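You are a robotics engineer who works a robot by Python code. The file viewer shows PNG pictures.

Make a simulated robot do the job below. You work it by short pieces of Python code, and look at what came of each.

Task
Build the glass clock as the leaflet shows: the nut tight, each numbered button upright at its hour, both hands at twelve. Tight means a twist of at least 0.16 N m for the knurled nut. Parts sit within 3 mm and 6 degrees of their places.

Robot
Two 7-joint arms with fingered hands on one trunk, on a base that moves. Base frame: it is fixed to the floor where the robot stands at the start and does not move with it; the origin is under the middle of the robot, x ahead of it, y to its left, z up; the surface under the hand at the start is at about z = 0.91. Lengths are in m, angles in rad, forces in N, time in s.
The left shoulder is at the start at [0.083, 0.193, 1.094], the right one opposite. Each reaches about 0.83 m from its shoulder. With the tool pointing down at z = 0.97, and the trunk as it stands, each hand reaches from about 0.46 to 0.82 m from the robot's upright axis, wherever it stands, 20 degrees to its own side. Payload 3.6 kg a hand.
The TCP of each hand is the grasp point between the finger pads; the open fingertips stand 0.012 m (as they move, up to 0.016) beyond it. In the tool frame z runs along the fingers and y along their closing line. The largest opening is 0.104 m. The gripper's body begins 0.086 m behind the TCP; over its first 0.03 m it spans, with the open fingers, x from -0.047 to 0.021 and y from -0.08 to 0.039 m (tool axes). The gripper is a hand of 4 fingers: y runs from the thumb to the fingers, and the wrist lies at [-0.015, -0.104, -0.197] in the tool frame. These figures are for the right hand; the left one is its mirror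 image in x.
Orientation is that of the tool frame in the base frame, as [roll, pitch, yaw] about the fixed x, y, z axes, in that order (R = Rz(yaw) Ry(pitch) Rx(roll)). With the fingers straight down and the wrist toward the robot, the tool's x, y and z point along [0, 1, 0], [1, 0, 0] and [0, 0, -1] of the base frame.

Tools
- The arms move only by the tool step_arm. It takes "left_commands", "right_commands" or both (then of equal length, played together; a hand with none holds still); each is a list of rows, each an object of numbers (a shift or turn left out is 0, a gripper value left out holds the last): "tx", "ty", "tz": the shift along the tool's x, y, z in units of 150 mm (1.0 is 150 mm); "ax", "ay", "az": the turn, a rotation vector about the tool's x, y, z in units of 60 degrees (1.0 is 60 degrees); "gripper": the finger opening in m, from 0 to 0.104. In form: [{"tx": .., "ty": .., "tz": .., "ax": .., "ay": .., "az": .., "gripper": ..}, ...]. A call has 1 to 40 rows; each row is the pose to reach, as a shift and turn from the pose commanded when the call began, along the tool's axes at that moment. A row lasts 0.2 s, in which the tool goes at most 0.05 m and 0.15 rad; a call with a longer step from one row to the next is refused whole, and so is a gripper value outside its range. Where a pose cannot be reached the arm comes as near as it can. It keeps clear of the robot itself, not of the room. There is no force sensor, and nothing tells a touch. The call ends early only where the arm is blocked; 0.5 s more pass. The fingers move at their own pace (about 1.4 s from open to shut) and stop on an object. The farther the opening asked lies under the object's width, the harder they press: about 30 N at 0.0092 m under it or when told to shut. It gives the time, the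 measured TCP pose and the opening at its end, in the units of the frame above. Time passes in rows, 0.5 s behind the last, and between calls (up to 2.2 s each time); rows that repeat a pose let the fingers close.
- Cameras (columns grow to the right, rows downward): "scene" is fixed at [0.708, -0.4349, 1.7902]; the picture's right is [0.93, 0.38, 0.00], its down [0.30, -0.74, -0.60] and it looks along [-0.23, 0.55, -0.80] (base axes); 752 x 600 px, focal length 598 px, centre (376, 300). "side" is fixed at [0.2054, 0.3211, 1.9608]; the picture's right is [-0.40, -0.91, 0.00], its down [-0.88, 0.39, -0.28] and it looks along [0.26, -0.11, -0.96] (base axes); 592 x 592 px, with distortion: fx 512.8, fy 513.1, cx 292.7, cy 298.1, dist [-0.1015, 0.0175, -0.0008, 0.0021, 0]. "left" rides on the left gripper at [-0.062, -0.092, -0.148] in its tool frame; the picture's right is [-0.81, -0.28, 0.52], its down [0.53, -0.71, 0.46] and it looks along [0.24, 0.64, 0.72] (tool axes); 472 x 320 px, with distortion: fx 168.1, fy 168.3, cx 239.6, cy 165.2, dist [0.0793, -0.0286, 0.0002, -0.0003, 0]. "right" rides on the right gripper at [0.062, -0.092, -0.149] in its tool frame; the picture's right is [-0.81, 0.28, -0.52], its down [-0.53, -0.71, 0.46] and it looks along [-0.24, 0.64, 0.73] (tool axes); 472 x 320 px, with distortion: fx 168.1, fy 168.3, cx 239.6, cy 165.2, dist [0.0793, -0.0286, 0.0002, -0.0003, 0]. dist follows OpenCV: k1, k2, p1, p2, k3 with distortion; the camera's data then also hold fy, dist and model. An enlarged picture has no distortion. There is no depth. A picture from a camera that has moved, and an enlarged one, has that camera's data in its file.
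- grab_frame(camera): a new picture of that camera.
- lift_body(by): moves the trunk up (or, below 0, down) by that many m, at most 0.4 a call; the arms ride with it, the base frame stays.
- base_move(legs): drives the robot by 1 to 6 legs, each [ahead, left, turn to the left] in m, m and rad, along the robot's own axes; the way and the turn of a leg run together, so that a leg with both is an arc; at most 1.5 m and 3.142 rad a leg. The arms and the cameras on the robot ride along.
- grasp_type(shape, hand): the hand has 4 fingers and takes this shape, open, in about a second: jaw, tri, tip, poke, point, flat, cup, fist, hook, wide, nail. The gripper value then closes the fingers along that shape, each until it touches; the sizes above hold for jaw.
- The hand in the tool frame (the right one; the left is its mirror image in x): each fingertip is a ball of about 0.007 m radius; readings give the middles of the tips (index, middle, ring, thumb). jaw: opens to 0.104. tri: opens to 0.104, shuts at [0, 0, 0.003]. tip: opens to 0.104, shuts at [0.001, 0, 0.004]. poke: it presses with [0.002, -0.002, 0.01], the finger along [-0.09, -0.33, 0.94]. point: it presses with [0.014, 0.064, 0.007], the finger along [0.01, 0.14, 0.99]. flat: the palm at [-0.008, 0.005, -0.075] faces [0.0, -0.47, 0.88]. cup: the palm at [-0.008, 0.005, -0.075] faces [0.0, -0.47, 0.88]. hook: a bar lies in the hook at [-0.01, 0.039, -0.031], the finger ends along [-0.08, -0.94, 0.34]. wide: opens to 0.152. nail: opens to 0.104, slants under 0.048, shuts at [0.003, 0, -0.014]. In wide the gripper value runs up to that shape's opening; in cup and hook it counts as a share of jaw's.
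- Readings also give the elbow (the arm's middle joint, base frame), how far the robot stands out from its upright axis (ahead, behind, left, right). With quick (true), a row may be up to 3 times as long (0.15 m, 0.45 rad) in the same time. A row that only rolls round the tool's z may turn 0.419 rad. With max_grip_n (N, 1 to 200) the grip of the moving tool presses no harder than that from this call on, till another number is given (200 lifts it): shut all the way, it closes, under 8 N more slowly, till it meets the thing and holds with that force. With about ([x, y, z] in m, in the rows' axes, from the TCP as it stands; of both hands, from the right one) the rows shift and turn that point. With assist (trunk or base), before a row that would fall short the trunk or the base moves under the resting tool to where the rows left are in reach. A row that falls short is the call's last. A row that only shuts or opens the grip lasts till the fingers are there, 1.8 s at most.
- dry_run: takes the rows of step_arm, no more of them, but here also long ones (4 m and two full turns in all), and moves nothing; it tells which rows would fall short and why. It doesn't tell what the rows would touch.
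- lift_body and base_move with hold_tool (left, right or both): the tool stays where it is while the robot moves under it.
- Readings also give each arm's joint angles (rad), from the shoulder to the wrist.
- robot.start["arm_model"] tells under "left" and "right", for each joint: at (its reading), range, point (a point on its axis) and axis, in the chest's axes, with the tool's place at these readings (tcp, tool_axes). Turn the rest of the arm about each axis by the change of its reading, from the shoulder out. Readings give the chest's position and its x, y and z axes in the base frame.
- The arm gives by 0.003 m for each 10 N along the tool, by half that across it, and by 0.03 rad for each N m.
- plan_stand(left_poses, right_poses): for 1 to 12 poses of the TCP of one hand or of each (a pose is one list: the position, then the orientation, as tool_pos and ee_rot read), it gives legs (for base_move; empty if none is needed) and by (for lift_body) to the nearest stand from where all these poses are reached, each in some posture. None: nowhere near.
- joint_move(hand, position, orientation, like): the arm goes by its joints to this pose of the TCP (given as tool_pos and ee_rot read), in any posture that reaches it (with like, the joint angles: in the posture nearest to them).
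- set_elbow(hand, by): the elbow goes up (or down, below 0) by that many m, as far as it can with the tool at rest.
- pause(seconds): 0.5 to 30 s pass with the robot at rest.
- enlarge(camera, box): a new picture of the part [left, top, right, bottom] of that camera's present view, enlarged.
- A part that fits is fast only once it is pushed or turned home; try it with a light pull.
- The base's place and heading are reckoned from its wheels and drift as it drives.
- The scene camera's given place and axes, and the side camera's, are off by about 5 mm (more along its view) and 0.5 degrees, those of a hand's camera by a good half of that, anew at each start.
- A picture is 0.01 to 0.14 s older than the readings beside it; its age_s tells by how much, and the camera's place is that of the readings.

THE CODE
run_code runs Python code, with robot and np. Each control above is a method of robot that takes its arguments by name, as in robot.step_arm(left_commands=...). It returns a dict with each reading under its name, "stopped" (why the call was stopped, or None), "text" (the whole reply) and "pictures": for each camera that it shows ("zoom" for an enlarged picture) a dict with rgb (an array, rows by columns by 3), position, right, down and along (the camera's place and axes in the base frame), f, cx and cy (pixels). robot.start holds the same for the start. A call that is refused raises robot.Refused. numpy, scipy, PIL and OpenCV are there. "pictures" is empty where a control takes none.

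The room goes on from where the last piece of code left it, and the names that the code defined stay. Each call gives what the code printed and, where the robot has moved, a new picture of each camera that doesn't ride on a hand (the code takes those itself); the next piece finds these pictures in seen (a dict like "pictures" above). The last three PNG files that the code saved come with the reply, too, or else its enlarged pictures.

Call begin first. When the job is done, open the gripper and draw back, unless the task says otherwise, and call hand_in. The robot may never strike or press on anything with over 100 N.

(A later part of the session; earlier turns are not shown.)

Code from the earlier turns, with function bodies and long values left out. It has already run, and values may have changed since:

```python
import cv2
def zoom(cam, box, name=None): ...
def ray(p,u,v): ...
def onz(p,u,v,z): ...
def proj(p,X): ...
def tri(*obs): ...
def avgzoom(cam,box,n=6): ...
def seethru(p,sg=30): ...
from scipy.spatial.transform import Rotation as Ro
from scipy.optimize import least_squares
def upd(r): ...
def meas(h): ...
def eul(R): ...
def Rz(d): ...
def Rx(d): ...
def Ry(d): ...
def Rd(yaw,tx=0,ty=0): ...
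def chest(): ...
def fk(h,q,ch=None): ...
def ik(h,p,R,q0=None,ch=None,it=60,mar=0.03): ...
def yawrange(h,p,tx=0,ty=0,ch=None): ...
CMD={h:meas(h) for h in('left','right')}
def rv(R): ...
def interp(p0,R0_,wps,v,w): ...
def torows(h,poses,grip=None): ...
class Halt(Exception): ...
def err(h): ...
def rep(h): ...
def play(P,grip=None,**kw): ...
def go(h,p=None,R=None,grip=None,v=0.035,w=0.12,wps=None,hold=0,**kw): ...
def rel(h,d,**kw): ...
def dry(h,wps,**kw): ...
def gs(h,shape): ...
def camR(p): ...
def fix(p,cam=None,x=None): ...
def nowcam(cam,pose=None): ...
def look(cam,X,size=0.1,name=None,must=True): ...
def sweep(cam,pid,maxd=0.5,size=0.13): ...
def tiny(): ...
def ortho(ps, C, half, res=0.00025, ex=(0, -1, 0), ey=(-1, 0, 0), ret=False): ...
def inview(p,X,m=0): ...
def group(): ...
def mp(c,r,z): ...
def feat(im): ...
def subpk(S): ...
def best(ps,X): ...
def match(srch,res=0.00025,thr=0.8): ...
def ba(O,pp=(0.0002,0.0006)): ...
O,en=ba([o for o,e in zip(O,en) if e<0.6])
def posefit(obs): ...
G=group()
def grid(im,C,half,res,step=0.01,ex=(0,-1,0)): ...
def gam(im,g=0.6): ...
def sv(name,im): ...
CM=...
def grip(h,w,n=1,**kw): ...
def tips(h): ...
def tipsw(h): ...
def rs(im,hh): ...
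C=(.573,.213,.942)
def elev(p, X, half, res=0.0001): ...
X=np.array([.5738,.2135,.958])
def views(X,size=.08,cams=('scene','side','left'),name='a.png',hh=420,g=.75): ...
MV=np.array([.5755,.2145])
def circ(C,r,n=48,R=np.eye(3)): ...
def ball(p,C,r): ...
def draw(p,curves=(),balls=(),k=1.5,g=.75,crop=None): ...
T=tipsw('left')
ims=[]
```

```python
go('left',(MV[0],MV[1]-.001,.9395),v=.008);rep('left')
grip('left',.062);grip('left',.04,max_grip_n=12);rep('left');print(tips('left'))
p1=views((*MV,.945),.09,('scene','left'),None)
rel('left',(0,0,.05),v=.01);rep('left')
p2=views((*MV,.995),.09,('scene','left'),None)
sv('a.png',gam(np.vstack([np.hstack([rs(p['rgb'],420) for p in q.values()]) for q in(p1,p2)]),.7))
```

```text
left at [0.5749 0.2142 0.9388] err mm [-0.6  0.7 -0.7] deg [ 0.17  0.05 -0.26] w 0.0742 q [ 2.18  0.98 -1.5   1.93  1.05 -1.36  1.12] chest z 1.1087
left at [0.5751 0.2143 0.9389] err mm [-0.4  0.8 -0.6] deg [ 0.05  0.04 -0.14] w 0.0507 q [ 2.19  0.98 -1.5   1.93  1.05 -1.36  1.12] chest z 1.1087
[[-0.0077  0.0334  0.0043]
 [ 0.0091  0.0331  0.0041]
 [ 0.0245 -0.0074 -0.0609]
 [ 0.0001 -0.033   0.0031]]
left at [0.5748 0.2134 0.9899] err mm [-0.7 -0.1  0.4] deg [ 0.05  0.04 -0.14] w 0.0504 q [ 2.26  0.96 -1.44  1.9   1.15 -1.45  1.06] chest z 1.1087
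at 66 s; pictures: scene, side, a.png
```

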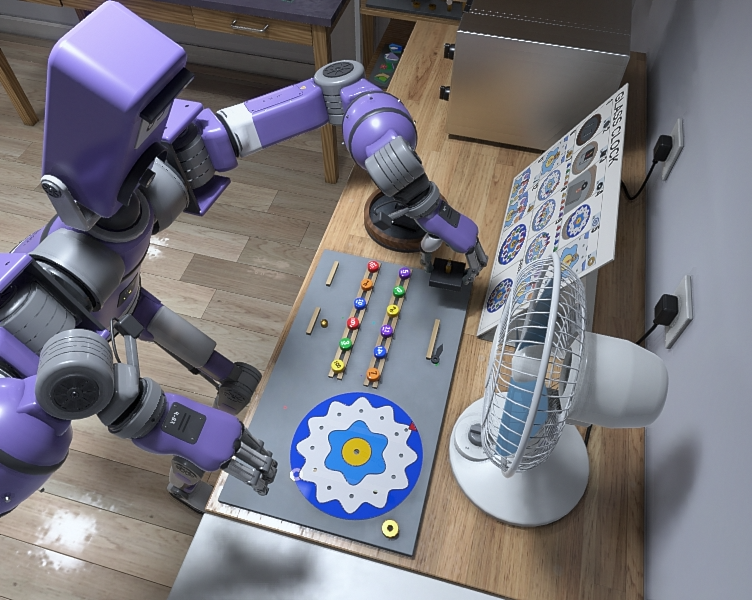

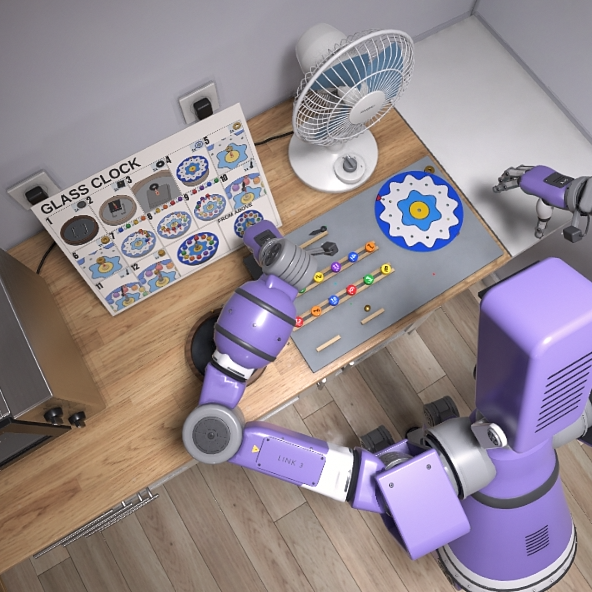

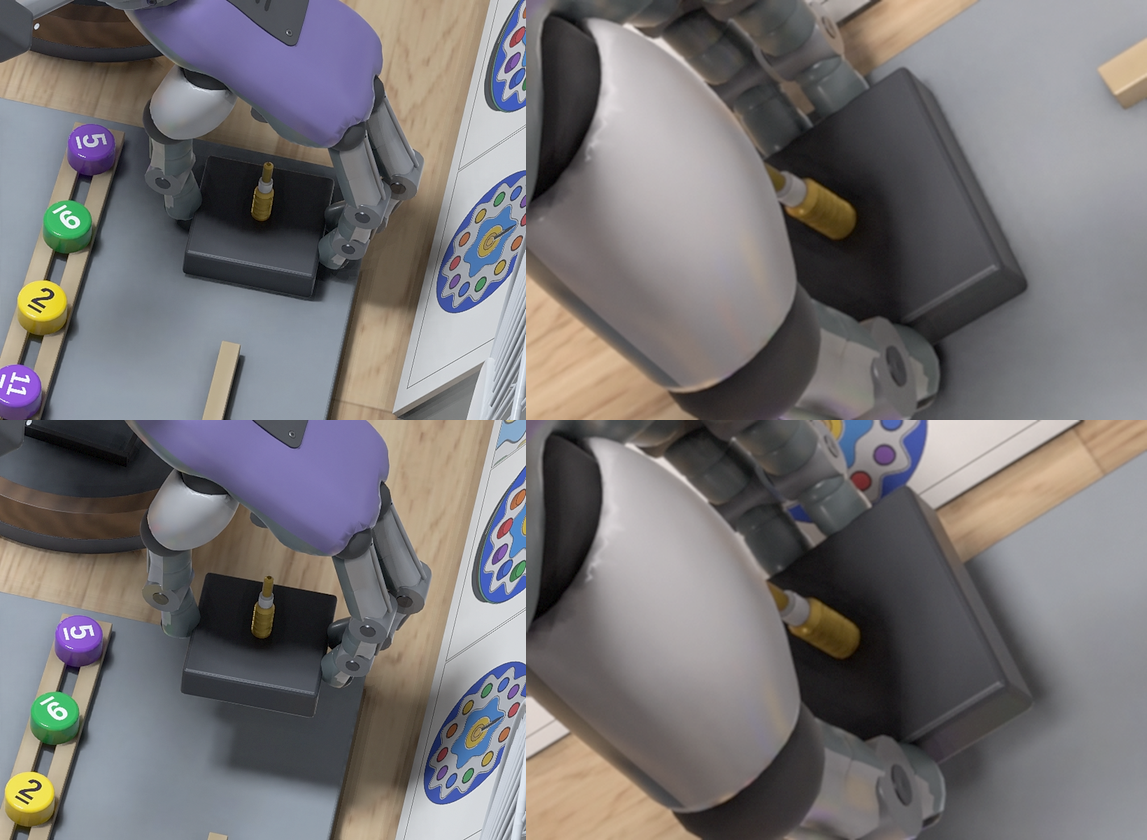

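```python
def sq(C,hw,R=np.eye(3)): return np.array(C,float)+np.array([[1,1,0],[1,-1,0],[-1,-1,0],[-1,1,0],[1,1,0]])*hw@R.T
CC=np.array([.4417,.3700])
def odraw(ps,C,half,res,curves,g=.6):
    im=gam(ortho(ps,C,half,res),g);n=im.shape[0]//2;m=im.shape[1]//2
    cols=[(0,255,0),(255,0,255),(0,255,255),(255,128,0)]
    for i,c in enumerate(curves):
        uv=np.stack([m-(c[:,1]-C[1])/res,n-(c[:,0]-C[0])/res],1);cv2.polylines(im,[np.round(uv*16).astype(np.int32)],False,cols[i%4],1,cv2.LINE_AA,4)
    return im
C=(*CC,.932)
sv('a.png',np.hstack([odraw(G[k],C,.037,.0001,[sq(C,.0283,Rz(-.3))]) for k in('scene','side')]))
go('left',wps=[((.55,.24,1.0),Rd(5)),((*CC,1.0),Rd(-.3))],v=.025);go('left',(*CC,.955),v=.01);rep('left')
def mvmodel(c,R): # c = centre of the top face
    c=np.array(c);return [sq(c,.0275,R),sq(c-R[:,2]*.016,.0275,R),circ(c,.004,R=R),circ(c+R[:,2]*.0335,.0019,R=R)]
c=CMD['left'][0]+[0,.001,.003]
ps=views((*CC,.945),.085,('scene','left'),None)
sv('b.png',np.hstack([draw(p,mvmodel(c,Rz(-.3))+[sq(C,.0283,Rz(-.3))],crop=((*CC,.948),.095),g=.55) for p in ps.values()]))
```

```text
left at [0.4418 0.3707 0.9538] err mm [ 0.1  0.7 -1.2] deg [-0.06  0.26  0.03] w 0.0501 q [ 2.13  1.67 -1.37  2.2   1.35 -1.17  0.57] chest z 1.1087
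at 73 s; pictures: scene, side, a.png, b.png
```

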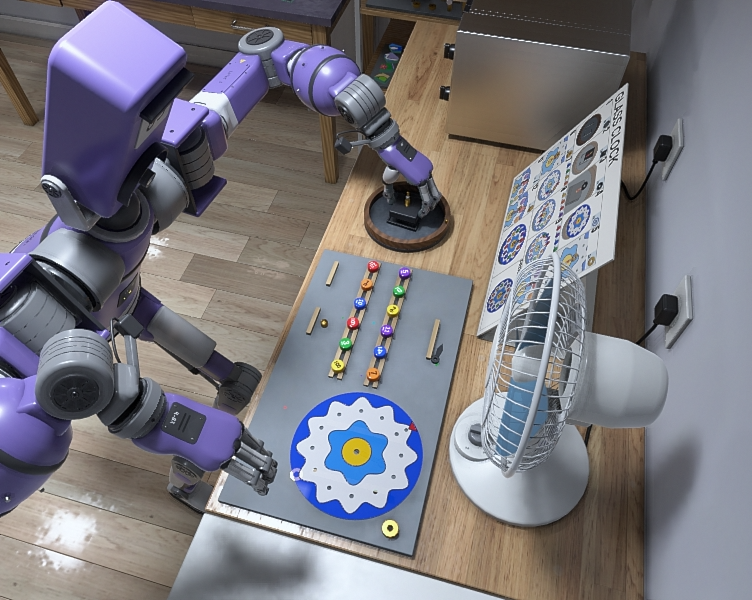

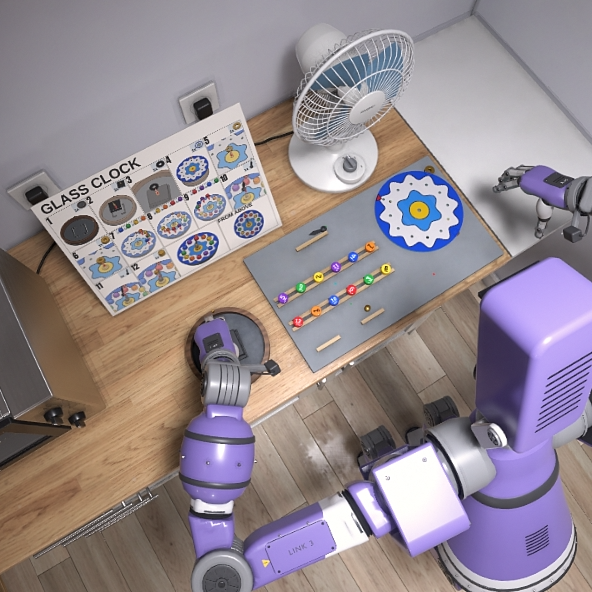

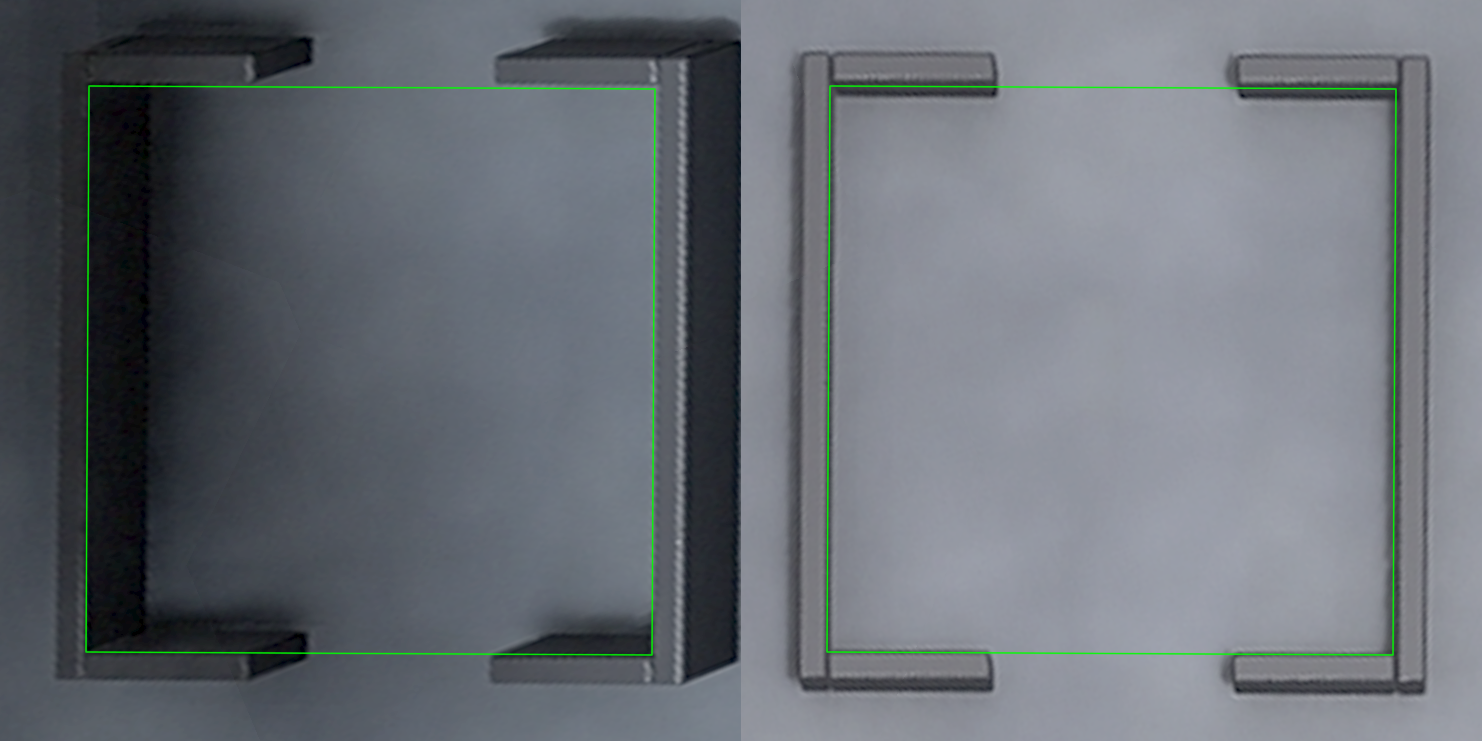

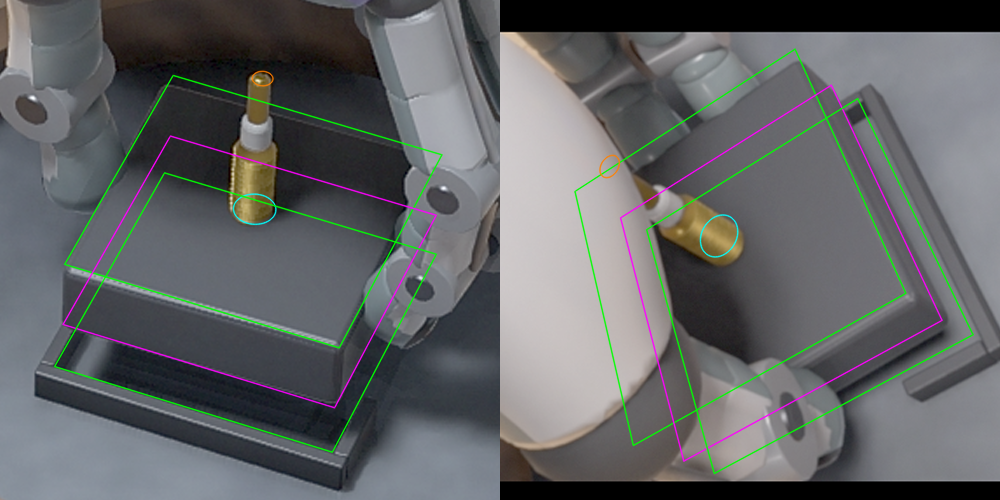

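```python
CC=np.array([.4419,.3700]);C=(*CC,.932)
go('left',(CC[0]+.0003,CC[1]-.0007,.9475),v=.005);rep('left')
c=np.array([*CC,.9505])
ps=views((*CC,.94),.085,('scene','left'),None)
sv('a.png',np.hstack([gam(rs(p['rgb'],640),.55) for p in ps.values()]))
sv('b.png',np.hstack([draw(p,mvmodel(c,Rz(-.3))+[sq(C,.0315,Rz(-.3))],k=640/p['rgb'].shape[0],g=.55)[:640] for p in ps.values()]))
```

```text
left at [0.4409 0.3705 0.9487] err mm [-1.3  1.2  1.2] deg [-0.06  0.15  0.03] w 0.0501 q [ 2.12  1.68 -1.38  2.2   1.34 -1.15  0.58] chest z 1.1087
Traceback (most recent call last):
  File "code24", line 6, in <module>
    sv('b.png',np.hstack([draw(p,mvmodel(c,Rz(-.3))+[sq(C,.0315,Rz(-.3))],k=640/p['rgb'].shape[0],g=.55)[:640] for p in ps.values()]))
               ~~~~~~~~~^^^^^^^^^^^^^^^^^^^^^^^^^^^^^^^^^^^^^^^^^^^^^^^^^^^^^^^^^^^^^^^^^^^^^^^^^^^^^^^^^^^^^^^^^^^^^^^^^^^^^^^^^^^^^
ValueError: all the input array dimensions except for the concatenation axis must match exactly, but along dimension 0, the array at index 0 has size 640 and the array at index 1 has size 639
at 76 s; pictures: scene, side, a.png
```

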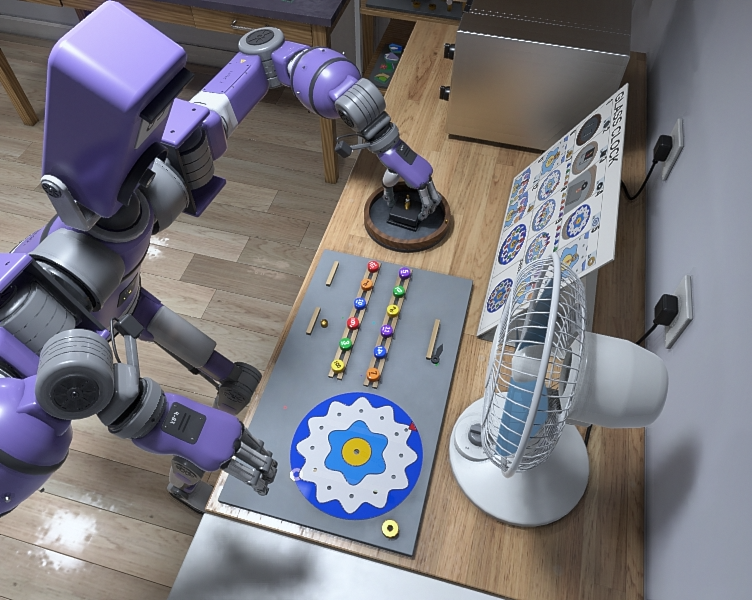

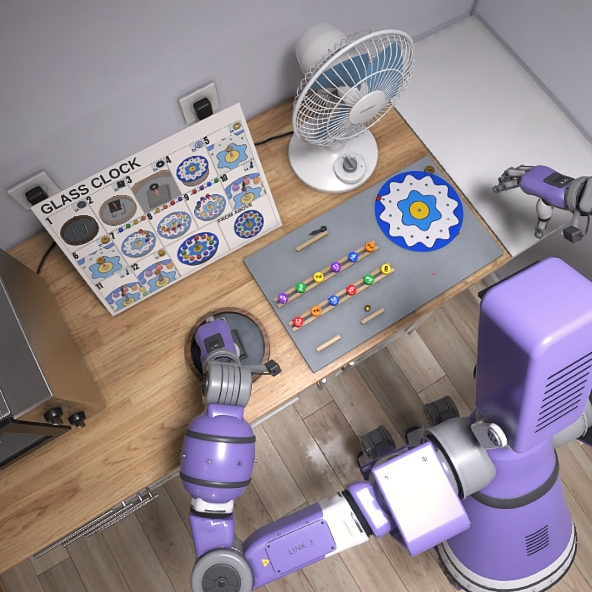

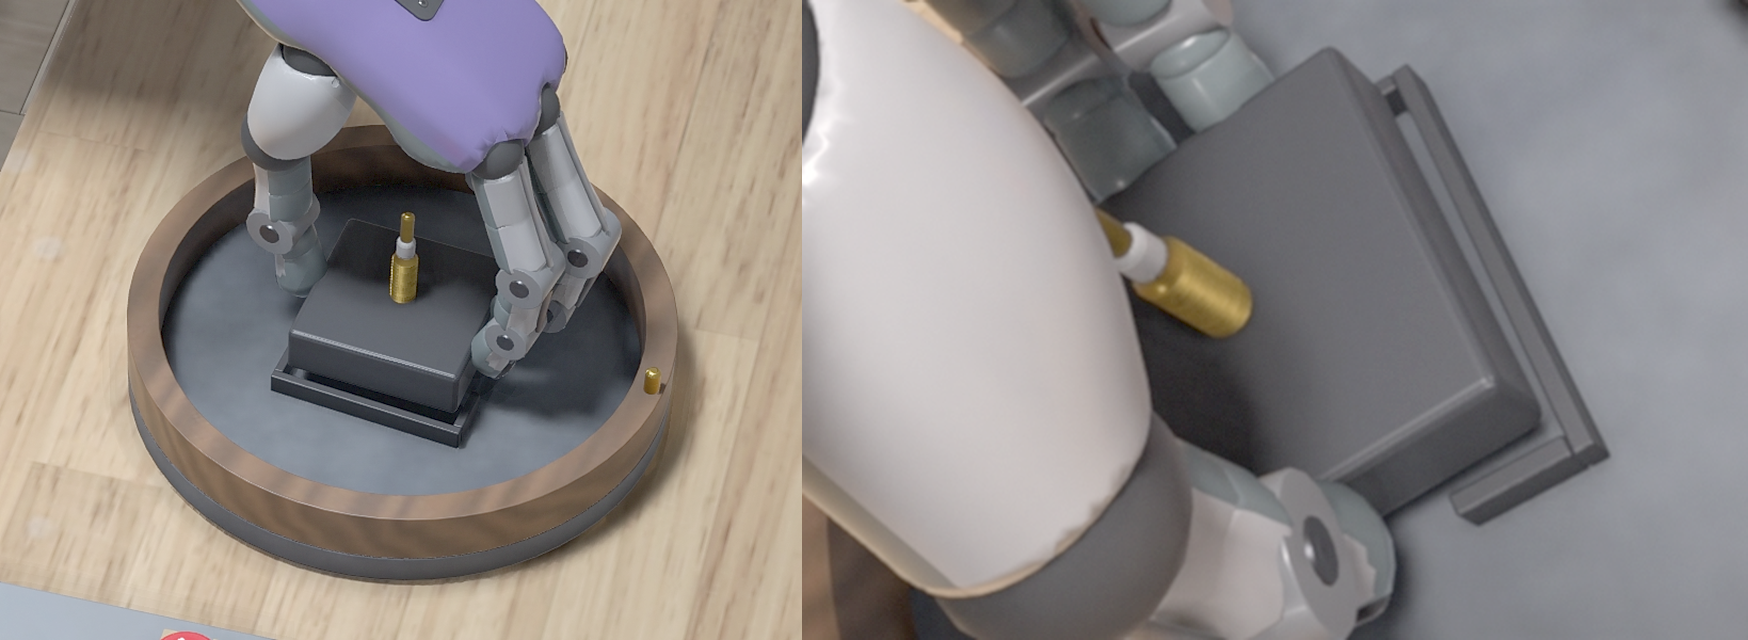

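```python
def hs(ims,hh=None):
    hh=hh or min(i.shape[0] for i in ims);return np.hstack([i if i.shape[0]==hh else rs(i,hh) for i in ims])
HEV={}
for h in('left','right'):
    ts=[];Rs=[]
    for pid in CM:
        if pid[0]!=h[0].upper():continue
        ob=[o for o in O if o[1]['pid']==pid];x=posefit(ob);p=fix(ob[0][1]);tp=p['tool'][0];Rr=Ro.from_rotvec(x[3:]).as_matrix()
        pos=tp+x[:3]+Rr@(p['position']-tp);cp,cR=CM[pid];ts.append(cR.T@(pos-cp));Rs.append(cR.T@Rr@camR(p))
    HEV[h]=(np.mean(ts,0),Ro.from_matrix(Rs).mean().as_matrix())
def setpose(p,pos,Rc):
    q=dict(p);q.update(position=np.array(pos),right=Rc[:,0],down=Rc[:,1],along=Rc[:,2]);return q
def bycmd(p,pose=None):
    h=p['cam'];cp,cR=pose or CMD[h];return setpose(p,cp+cR@HEV[h][0],cR@HEV[h][1])
def reloc(p,obs,sp=.001,sr=.003):
    # obs: (X,u,v); small pose correction about the mean target
    X=np.array([o[0] for o in obs],float);uv=np.array([o[1:] for o in obs],float);c=X.mean(0)
    def mk(x):
        Rr=Ro.from_rotvec(x[3:]).as_matrix();return setpose(p,c+x[:3]+Rr@(p['position']-c),Rr@camR(p))
    s=least_squares(lambda x:np.r_[(proj(mk(x),X)-uv).ravel()/.7,x[:3]/sp,x[3:]/sr],np.zeros(6),x_scale=.001,loss='soft_l1')
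    q=mk(s.x);q['corr']=s.x;q['res']=np.abs(proj(q,X)-uv).max();return q
pl=bycmd(ps['left']);P_=ps['scene'];k=600/640
oc=sq(C,.0315,Rz(-.3))
print(proj(pl,oc)*2+[802,0],proj(P_,oc)/k)
pl=reloc(pl,[(oc[2],(1592-802)/2,449/2),(oc[1],(1405-802)/2,64/2)]);print(pl['corr'],pl['res'])
for n,(u,v),(u2,v2) in(('near',(292,333),(1494,378)),('bush',(403,294),(1226,309)),('far',(459,379),(1334,52)),('nearbot',(290,365),(1537,427))):
    X,e=tri((P_,u*k,v*k),(pl,(u2-802)/2,v2/2));print(n,(X-[*CC,.932])*1000,e)
sv('b.png',hs([draw(p,mvmodel(c,Rz(-.3))+[oc],crop=((*CC,.945),.09),g=.55) for p in (P_,pl)]))
```

```text
[[1066.742   275.2916]
 [1402.6526   65.4828]
 [1588.6498  445.9004]
 [1164.7586  670.2415]
 [1066.742   275.2916]] [[529.019  299.7097]
 [458.6465 434.3131]
 [269.8243 375.998 ]
 [344.656  244.6254]
 [529.019  299.7097]]
[ 0.0007  0.0004 -0.0006  0.      0.0006  0.0011] 0.6100039920504656
near [-26.1138 -27.9667  17.8403] [np.float64(0.00020007907278918555), np.float64(0.0002000790727892945)]
bush [-0.3294  0.2063 18.4833] [np.float64(0.00033547800756254917), np.float64(0.0003354780075626258)]
far [ 27.756  -26.0107  16.7269] [np.float64(0.0008053616344166999), np.float64(0.000805361634416908)]
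nearbot [-26.9588 -26.7243   2.2225] [np.float64(0.00020151208711282131), np.float64(0.00020151208711286333)]
at 76 s; pictures: b.png
```

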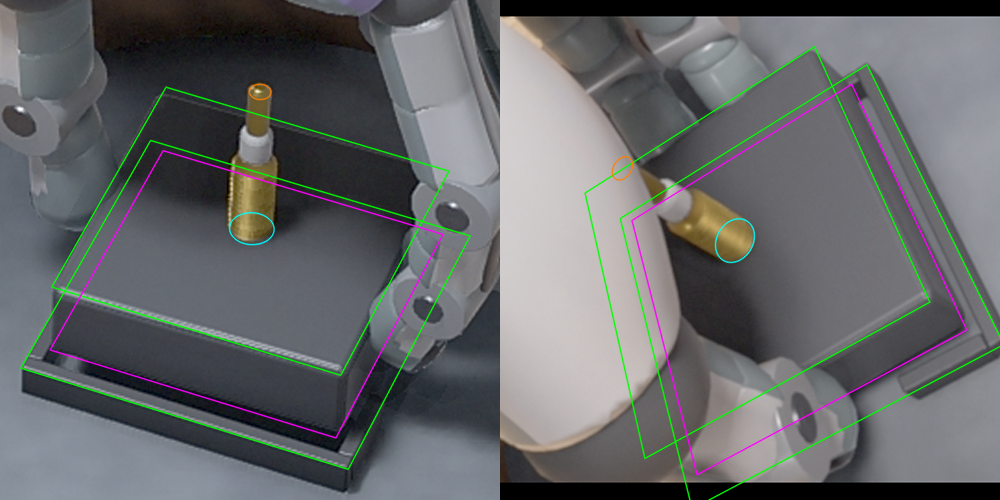

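```python
rel('left',(0,0,-.0085),v=.002);rep('left')
ps=views((*CC,.94),.085,('scene','left'),None)
c=np.array([*CC,.942])
sv('a.png',hs([draw(p,mvmodel(c,Rz(-.3))+[oc],crop=((*CC,.94),.09),g=.55) for p in (ps['scene'],bycmd(ps['left']))]))
```

```text
left at [0.4417 0.3691 0.9411] err mm [-0.5 -0.2  2.1] deg [ 0.11  0.02 -0.2 ] w 0.0501 q [ 2.1   1.68 -1.39  2.21  1.32 -1.13  0.58] chest z 1.1087
at 81 s; pictures: scene, side, a.png
```

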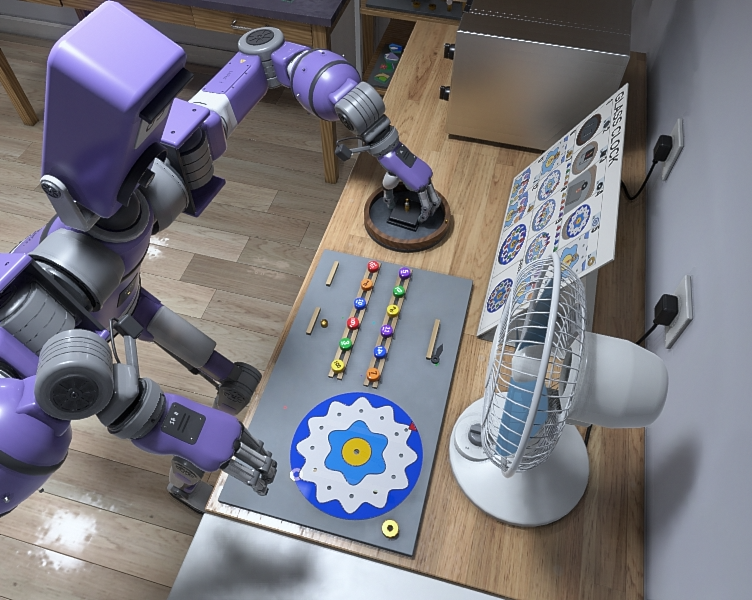

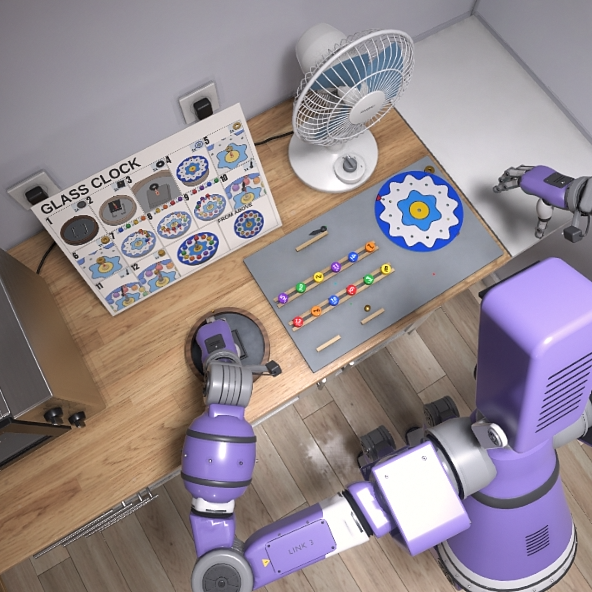

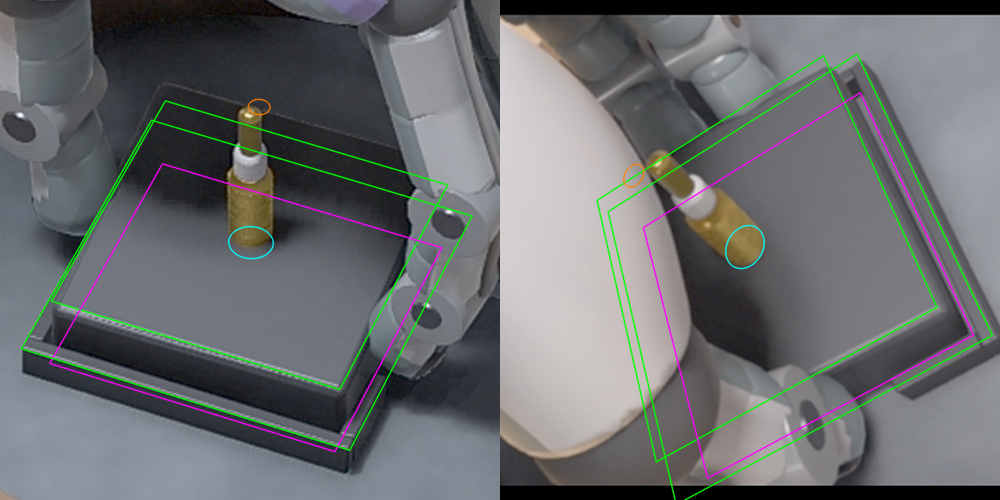

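```python
rel('left',(0,-.0015,0),v=.0005);rep('left')
rel('left',(0,0,-.001),v=.0005);rep('left')
ps=views((*CC,.94),.085,('scene','left'),None)
sv('a.png',hs([draw(p,mvmodel(c,Rz(-.3))+[oc],crop=((*CC,.94),.09),g=.55) for p in (ps['scene'],bycmd(ps['left']))]))
```

```text
left at [0.4417 0.3688 0.9409] err mm [-0.5  1.   1.9] deg [ 0.23  0.09 -0.15] w 0.0504 q [ 2.1   1.68 -1.39  2.21  1.31 -1.13  0.59] chest z 1.1087
left at [0.4419 0.3694 0.9402] err mm [-0.3  1.6  2.2] deg [ 0.23  0.02 -0.15] w 0.0504 q [ 2.1   1.68 -1.39  2.21  1.31 -1.13  0.59] chest z 1.1087
at 85 s; pictures: scene, side, a.png
```

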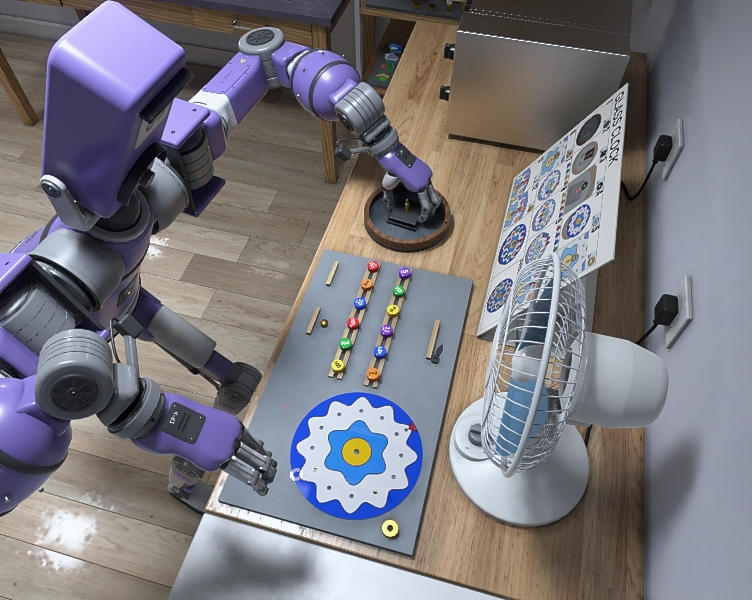

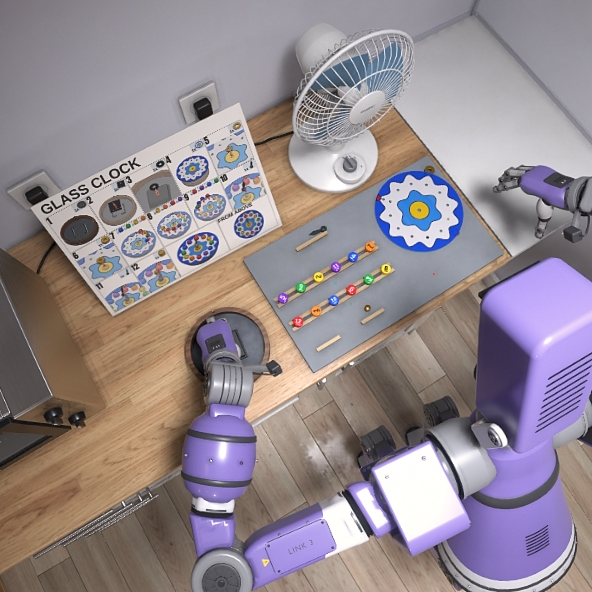

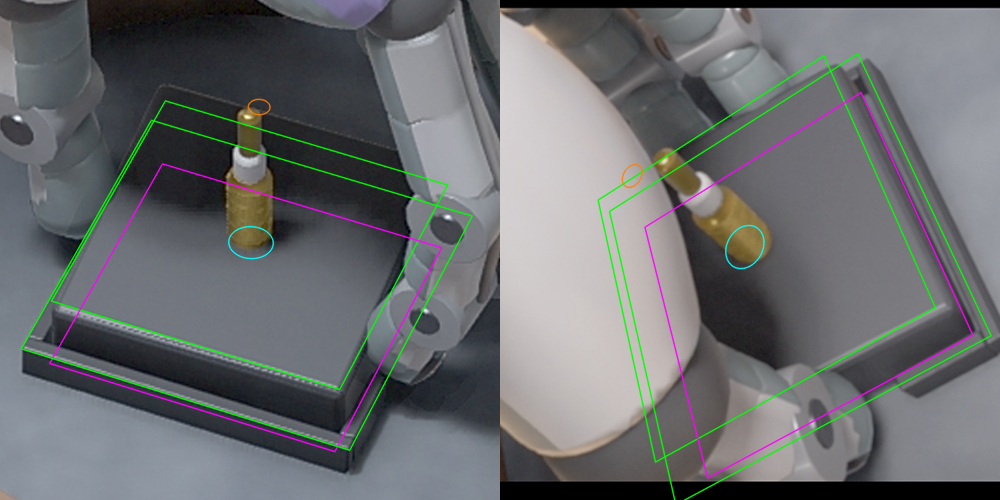

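```python
rel('left',(0,.0008,.001),v=.001)
grip('left',.072);rel('left',(0,0,.06),v=.015);go('left',(.37,.47,1.05),Rd(-15))
ps=views((*CC,.94),.085,('scene','side','left'),None)
sv('a.png',hs([draw(p,mvmodel(c,Rz(-.3))+[oc],crop=((*CC,.94),.09),g=.55) for p in (ps['scene'],ps['side'],bycmd(ps['left']))]))
sv('b.png',hs([draw(p,crop=((*CC,.94),.09),g=.55) for p in (ps['scene'],ps['side'],bycmd(ps['left']))]))
```

```text
at 94 s; pictures: scene, side, a.png, b.png
```

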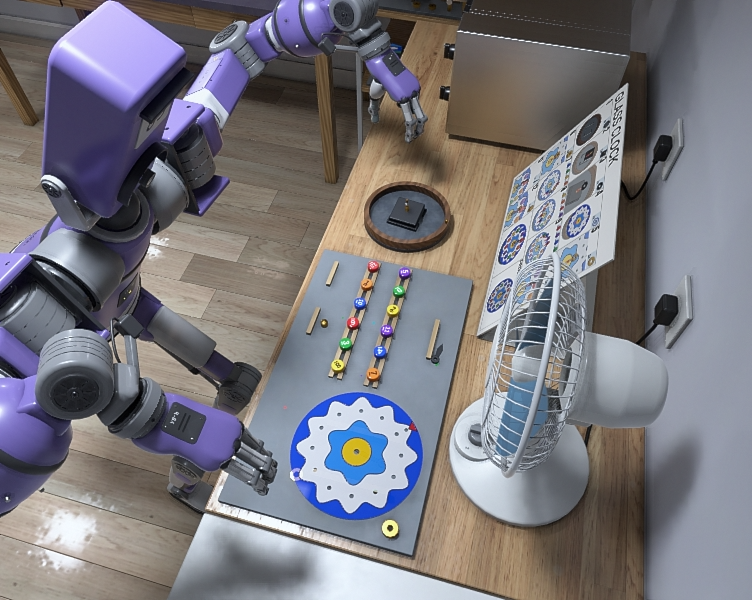

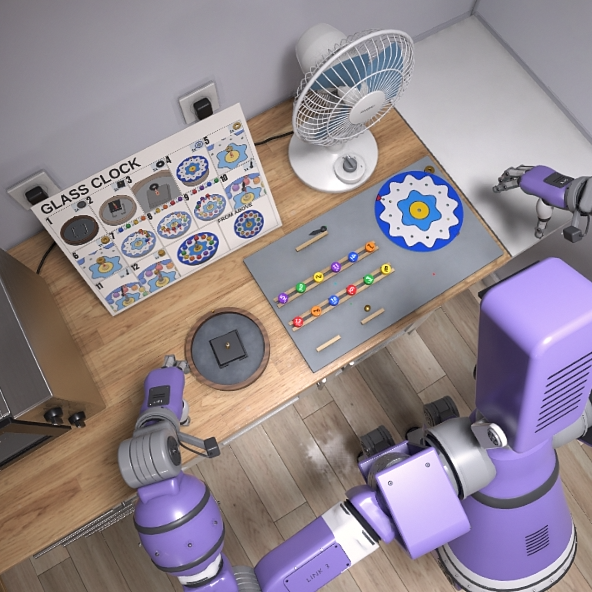

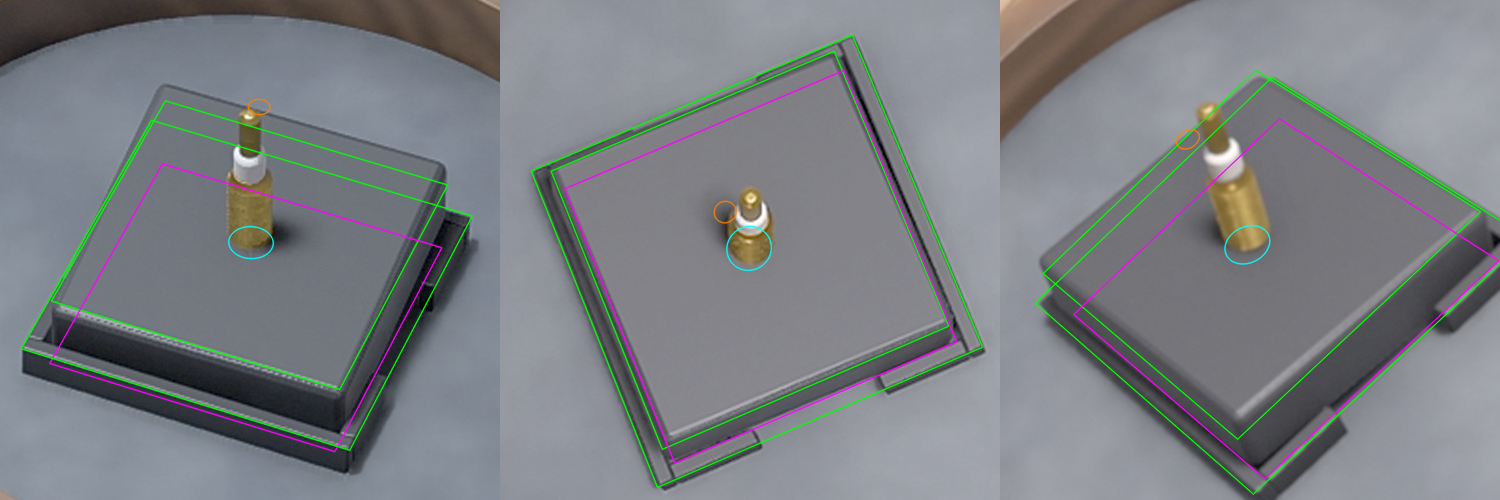

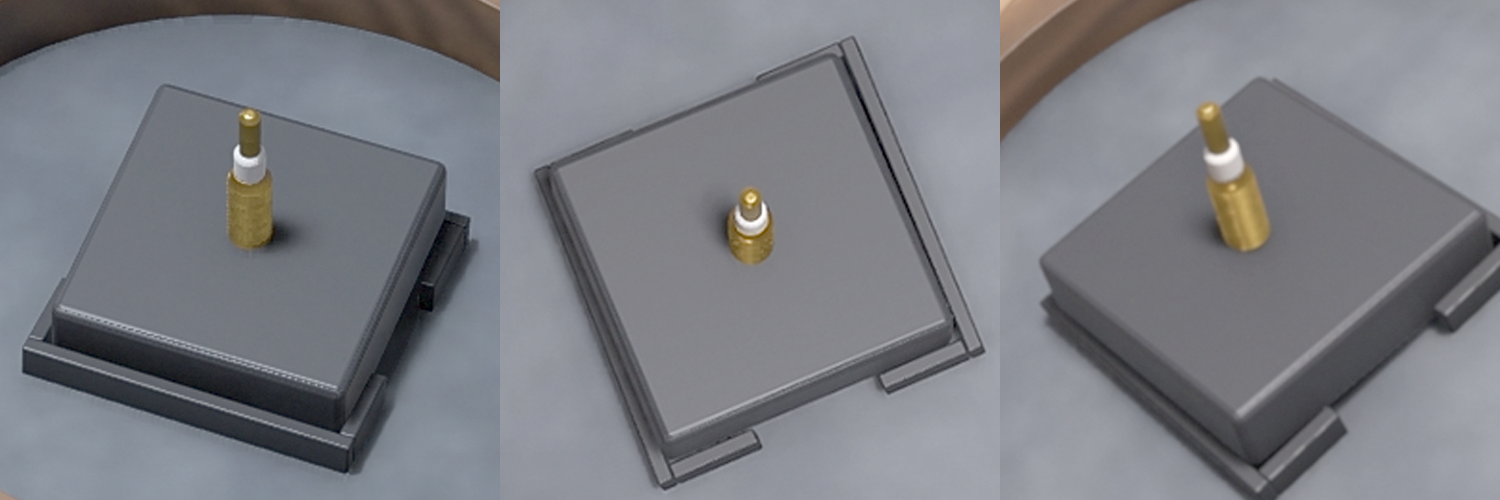

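```python
gs('left','tip');grip('left',.02,max_grip_n=12);print(tips('left'))
go('left',wps=[((CC[0],.414,1.0),Rd(0))]);go('left',(CC[0],.414,.944),v=.012);rep('left')
go('left',(CC[0],.4025,.944),v=.002);rep('left')
ps=views((*CC,.94),.085,('scene','left'),None)
sv('a.png',hs([draw(p,mvmodel(c,Rz(-.3))+[oc],crop=((*CC,.94),.11),g=.55) for p in (ps['scene'],bycmd(ps['left']))]))
```

```text
[[-0.0011  0.0155  0.0044]
 [ 0.0087 -0.0038 -0.0488]
 [ 0.0252 -0.0076 -0.0552]
 [ 0.0002 -0.0156  0.0027]]
left at [0.4408 0.4143 0.9439] err mm [-1.1  0.3 -0.1] deg [ 0.17 -0.32  0.18] w 0.0204 q [ 2.05  1.74 -1.35  2.1   1.39 -1.07  0.43] chest z 1.1102
left at [0.4417 0.4033 0.9442] err mm [-0.2  0.8  0.2] deg [ 0.17 -0.32  0.18] w 0.0205 q [ 2.04  1.72 -1.34  2.13  1.37 -1.09  0.47] chest z 1.1102
at 106 s; pictures: scene, side, a.png
```

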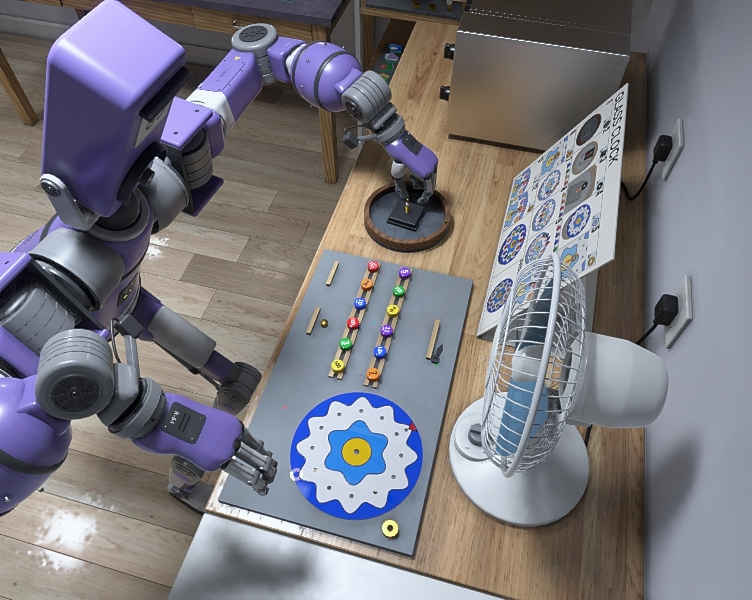

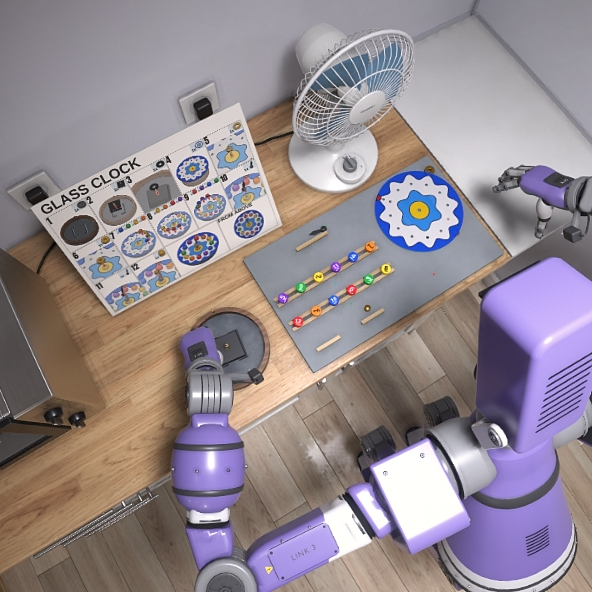

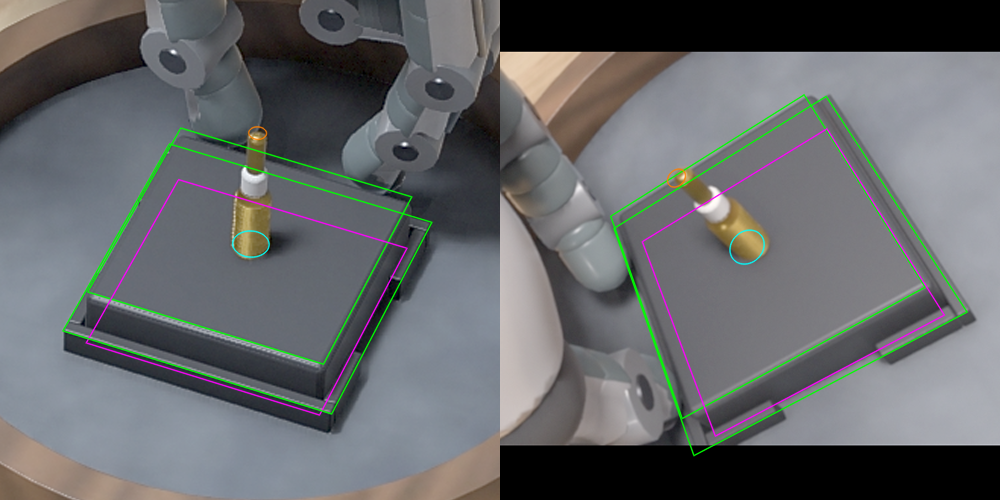

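```python
rel('left',(0,.006,0),v=.003);rel('left',(0,0,.09),v=.02);go('left',(.40,.44,1.06),Rd(-10))
go('right',(.40,-.32,1.10),Rd(10))
DC=np.array([.5525,-.1301])
pa=fix(avgzoom('scene',[285,385,430,528],4),'scene');pb=fix(avgzoom('side',[370,162,470,258],4),'side')
ims=[]
for p,z in((pa,.946),(pb,.946)):
    q=dict(p);s=seethru(p);m=(s==128)[...,None];q['rgb']=np.where(m&(cv2.erode((s==128).astype(np.uint8),np.ones((3,3)))>0)[...,None],p['rgb'],s[...,None].repeat(3,2))
    ims.append(grid(ortho(q,(*DC,z),.125,.00033),(*DC,z),.125,.00033,.02))
sv('a.png',hs(ims))
X=np.array([.52,-.018,.935])
sv('b.png',hs([draw(best(G[k],X),crop=(X,.07)) for k in('scene','R2','R3')]))
```

```text
at 116 s; pictures: scene, side, a.png, b.png
```

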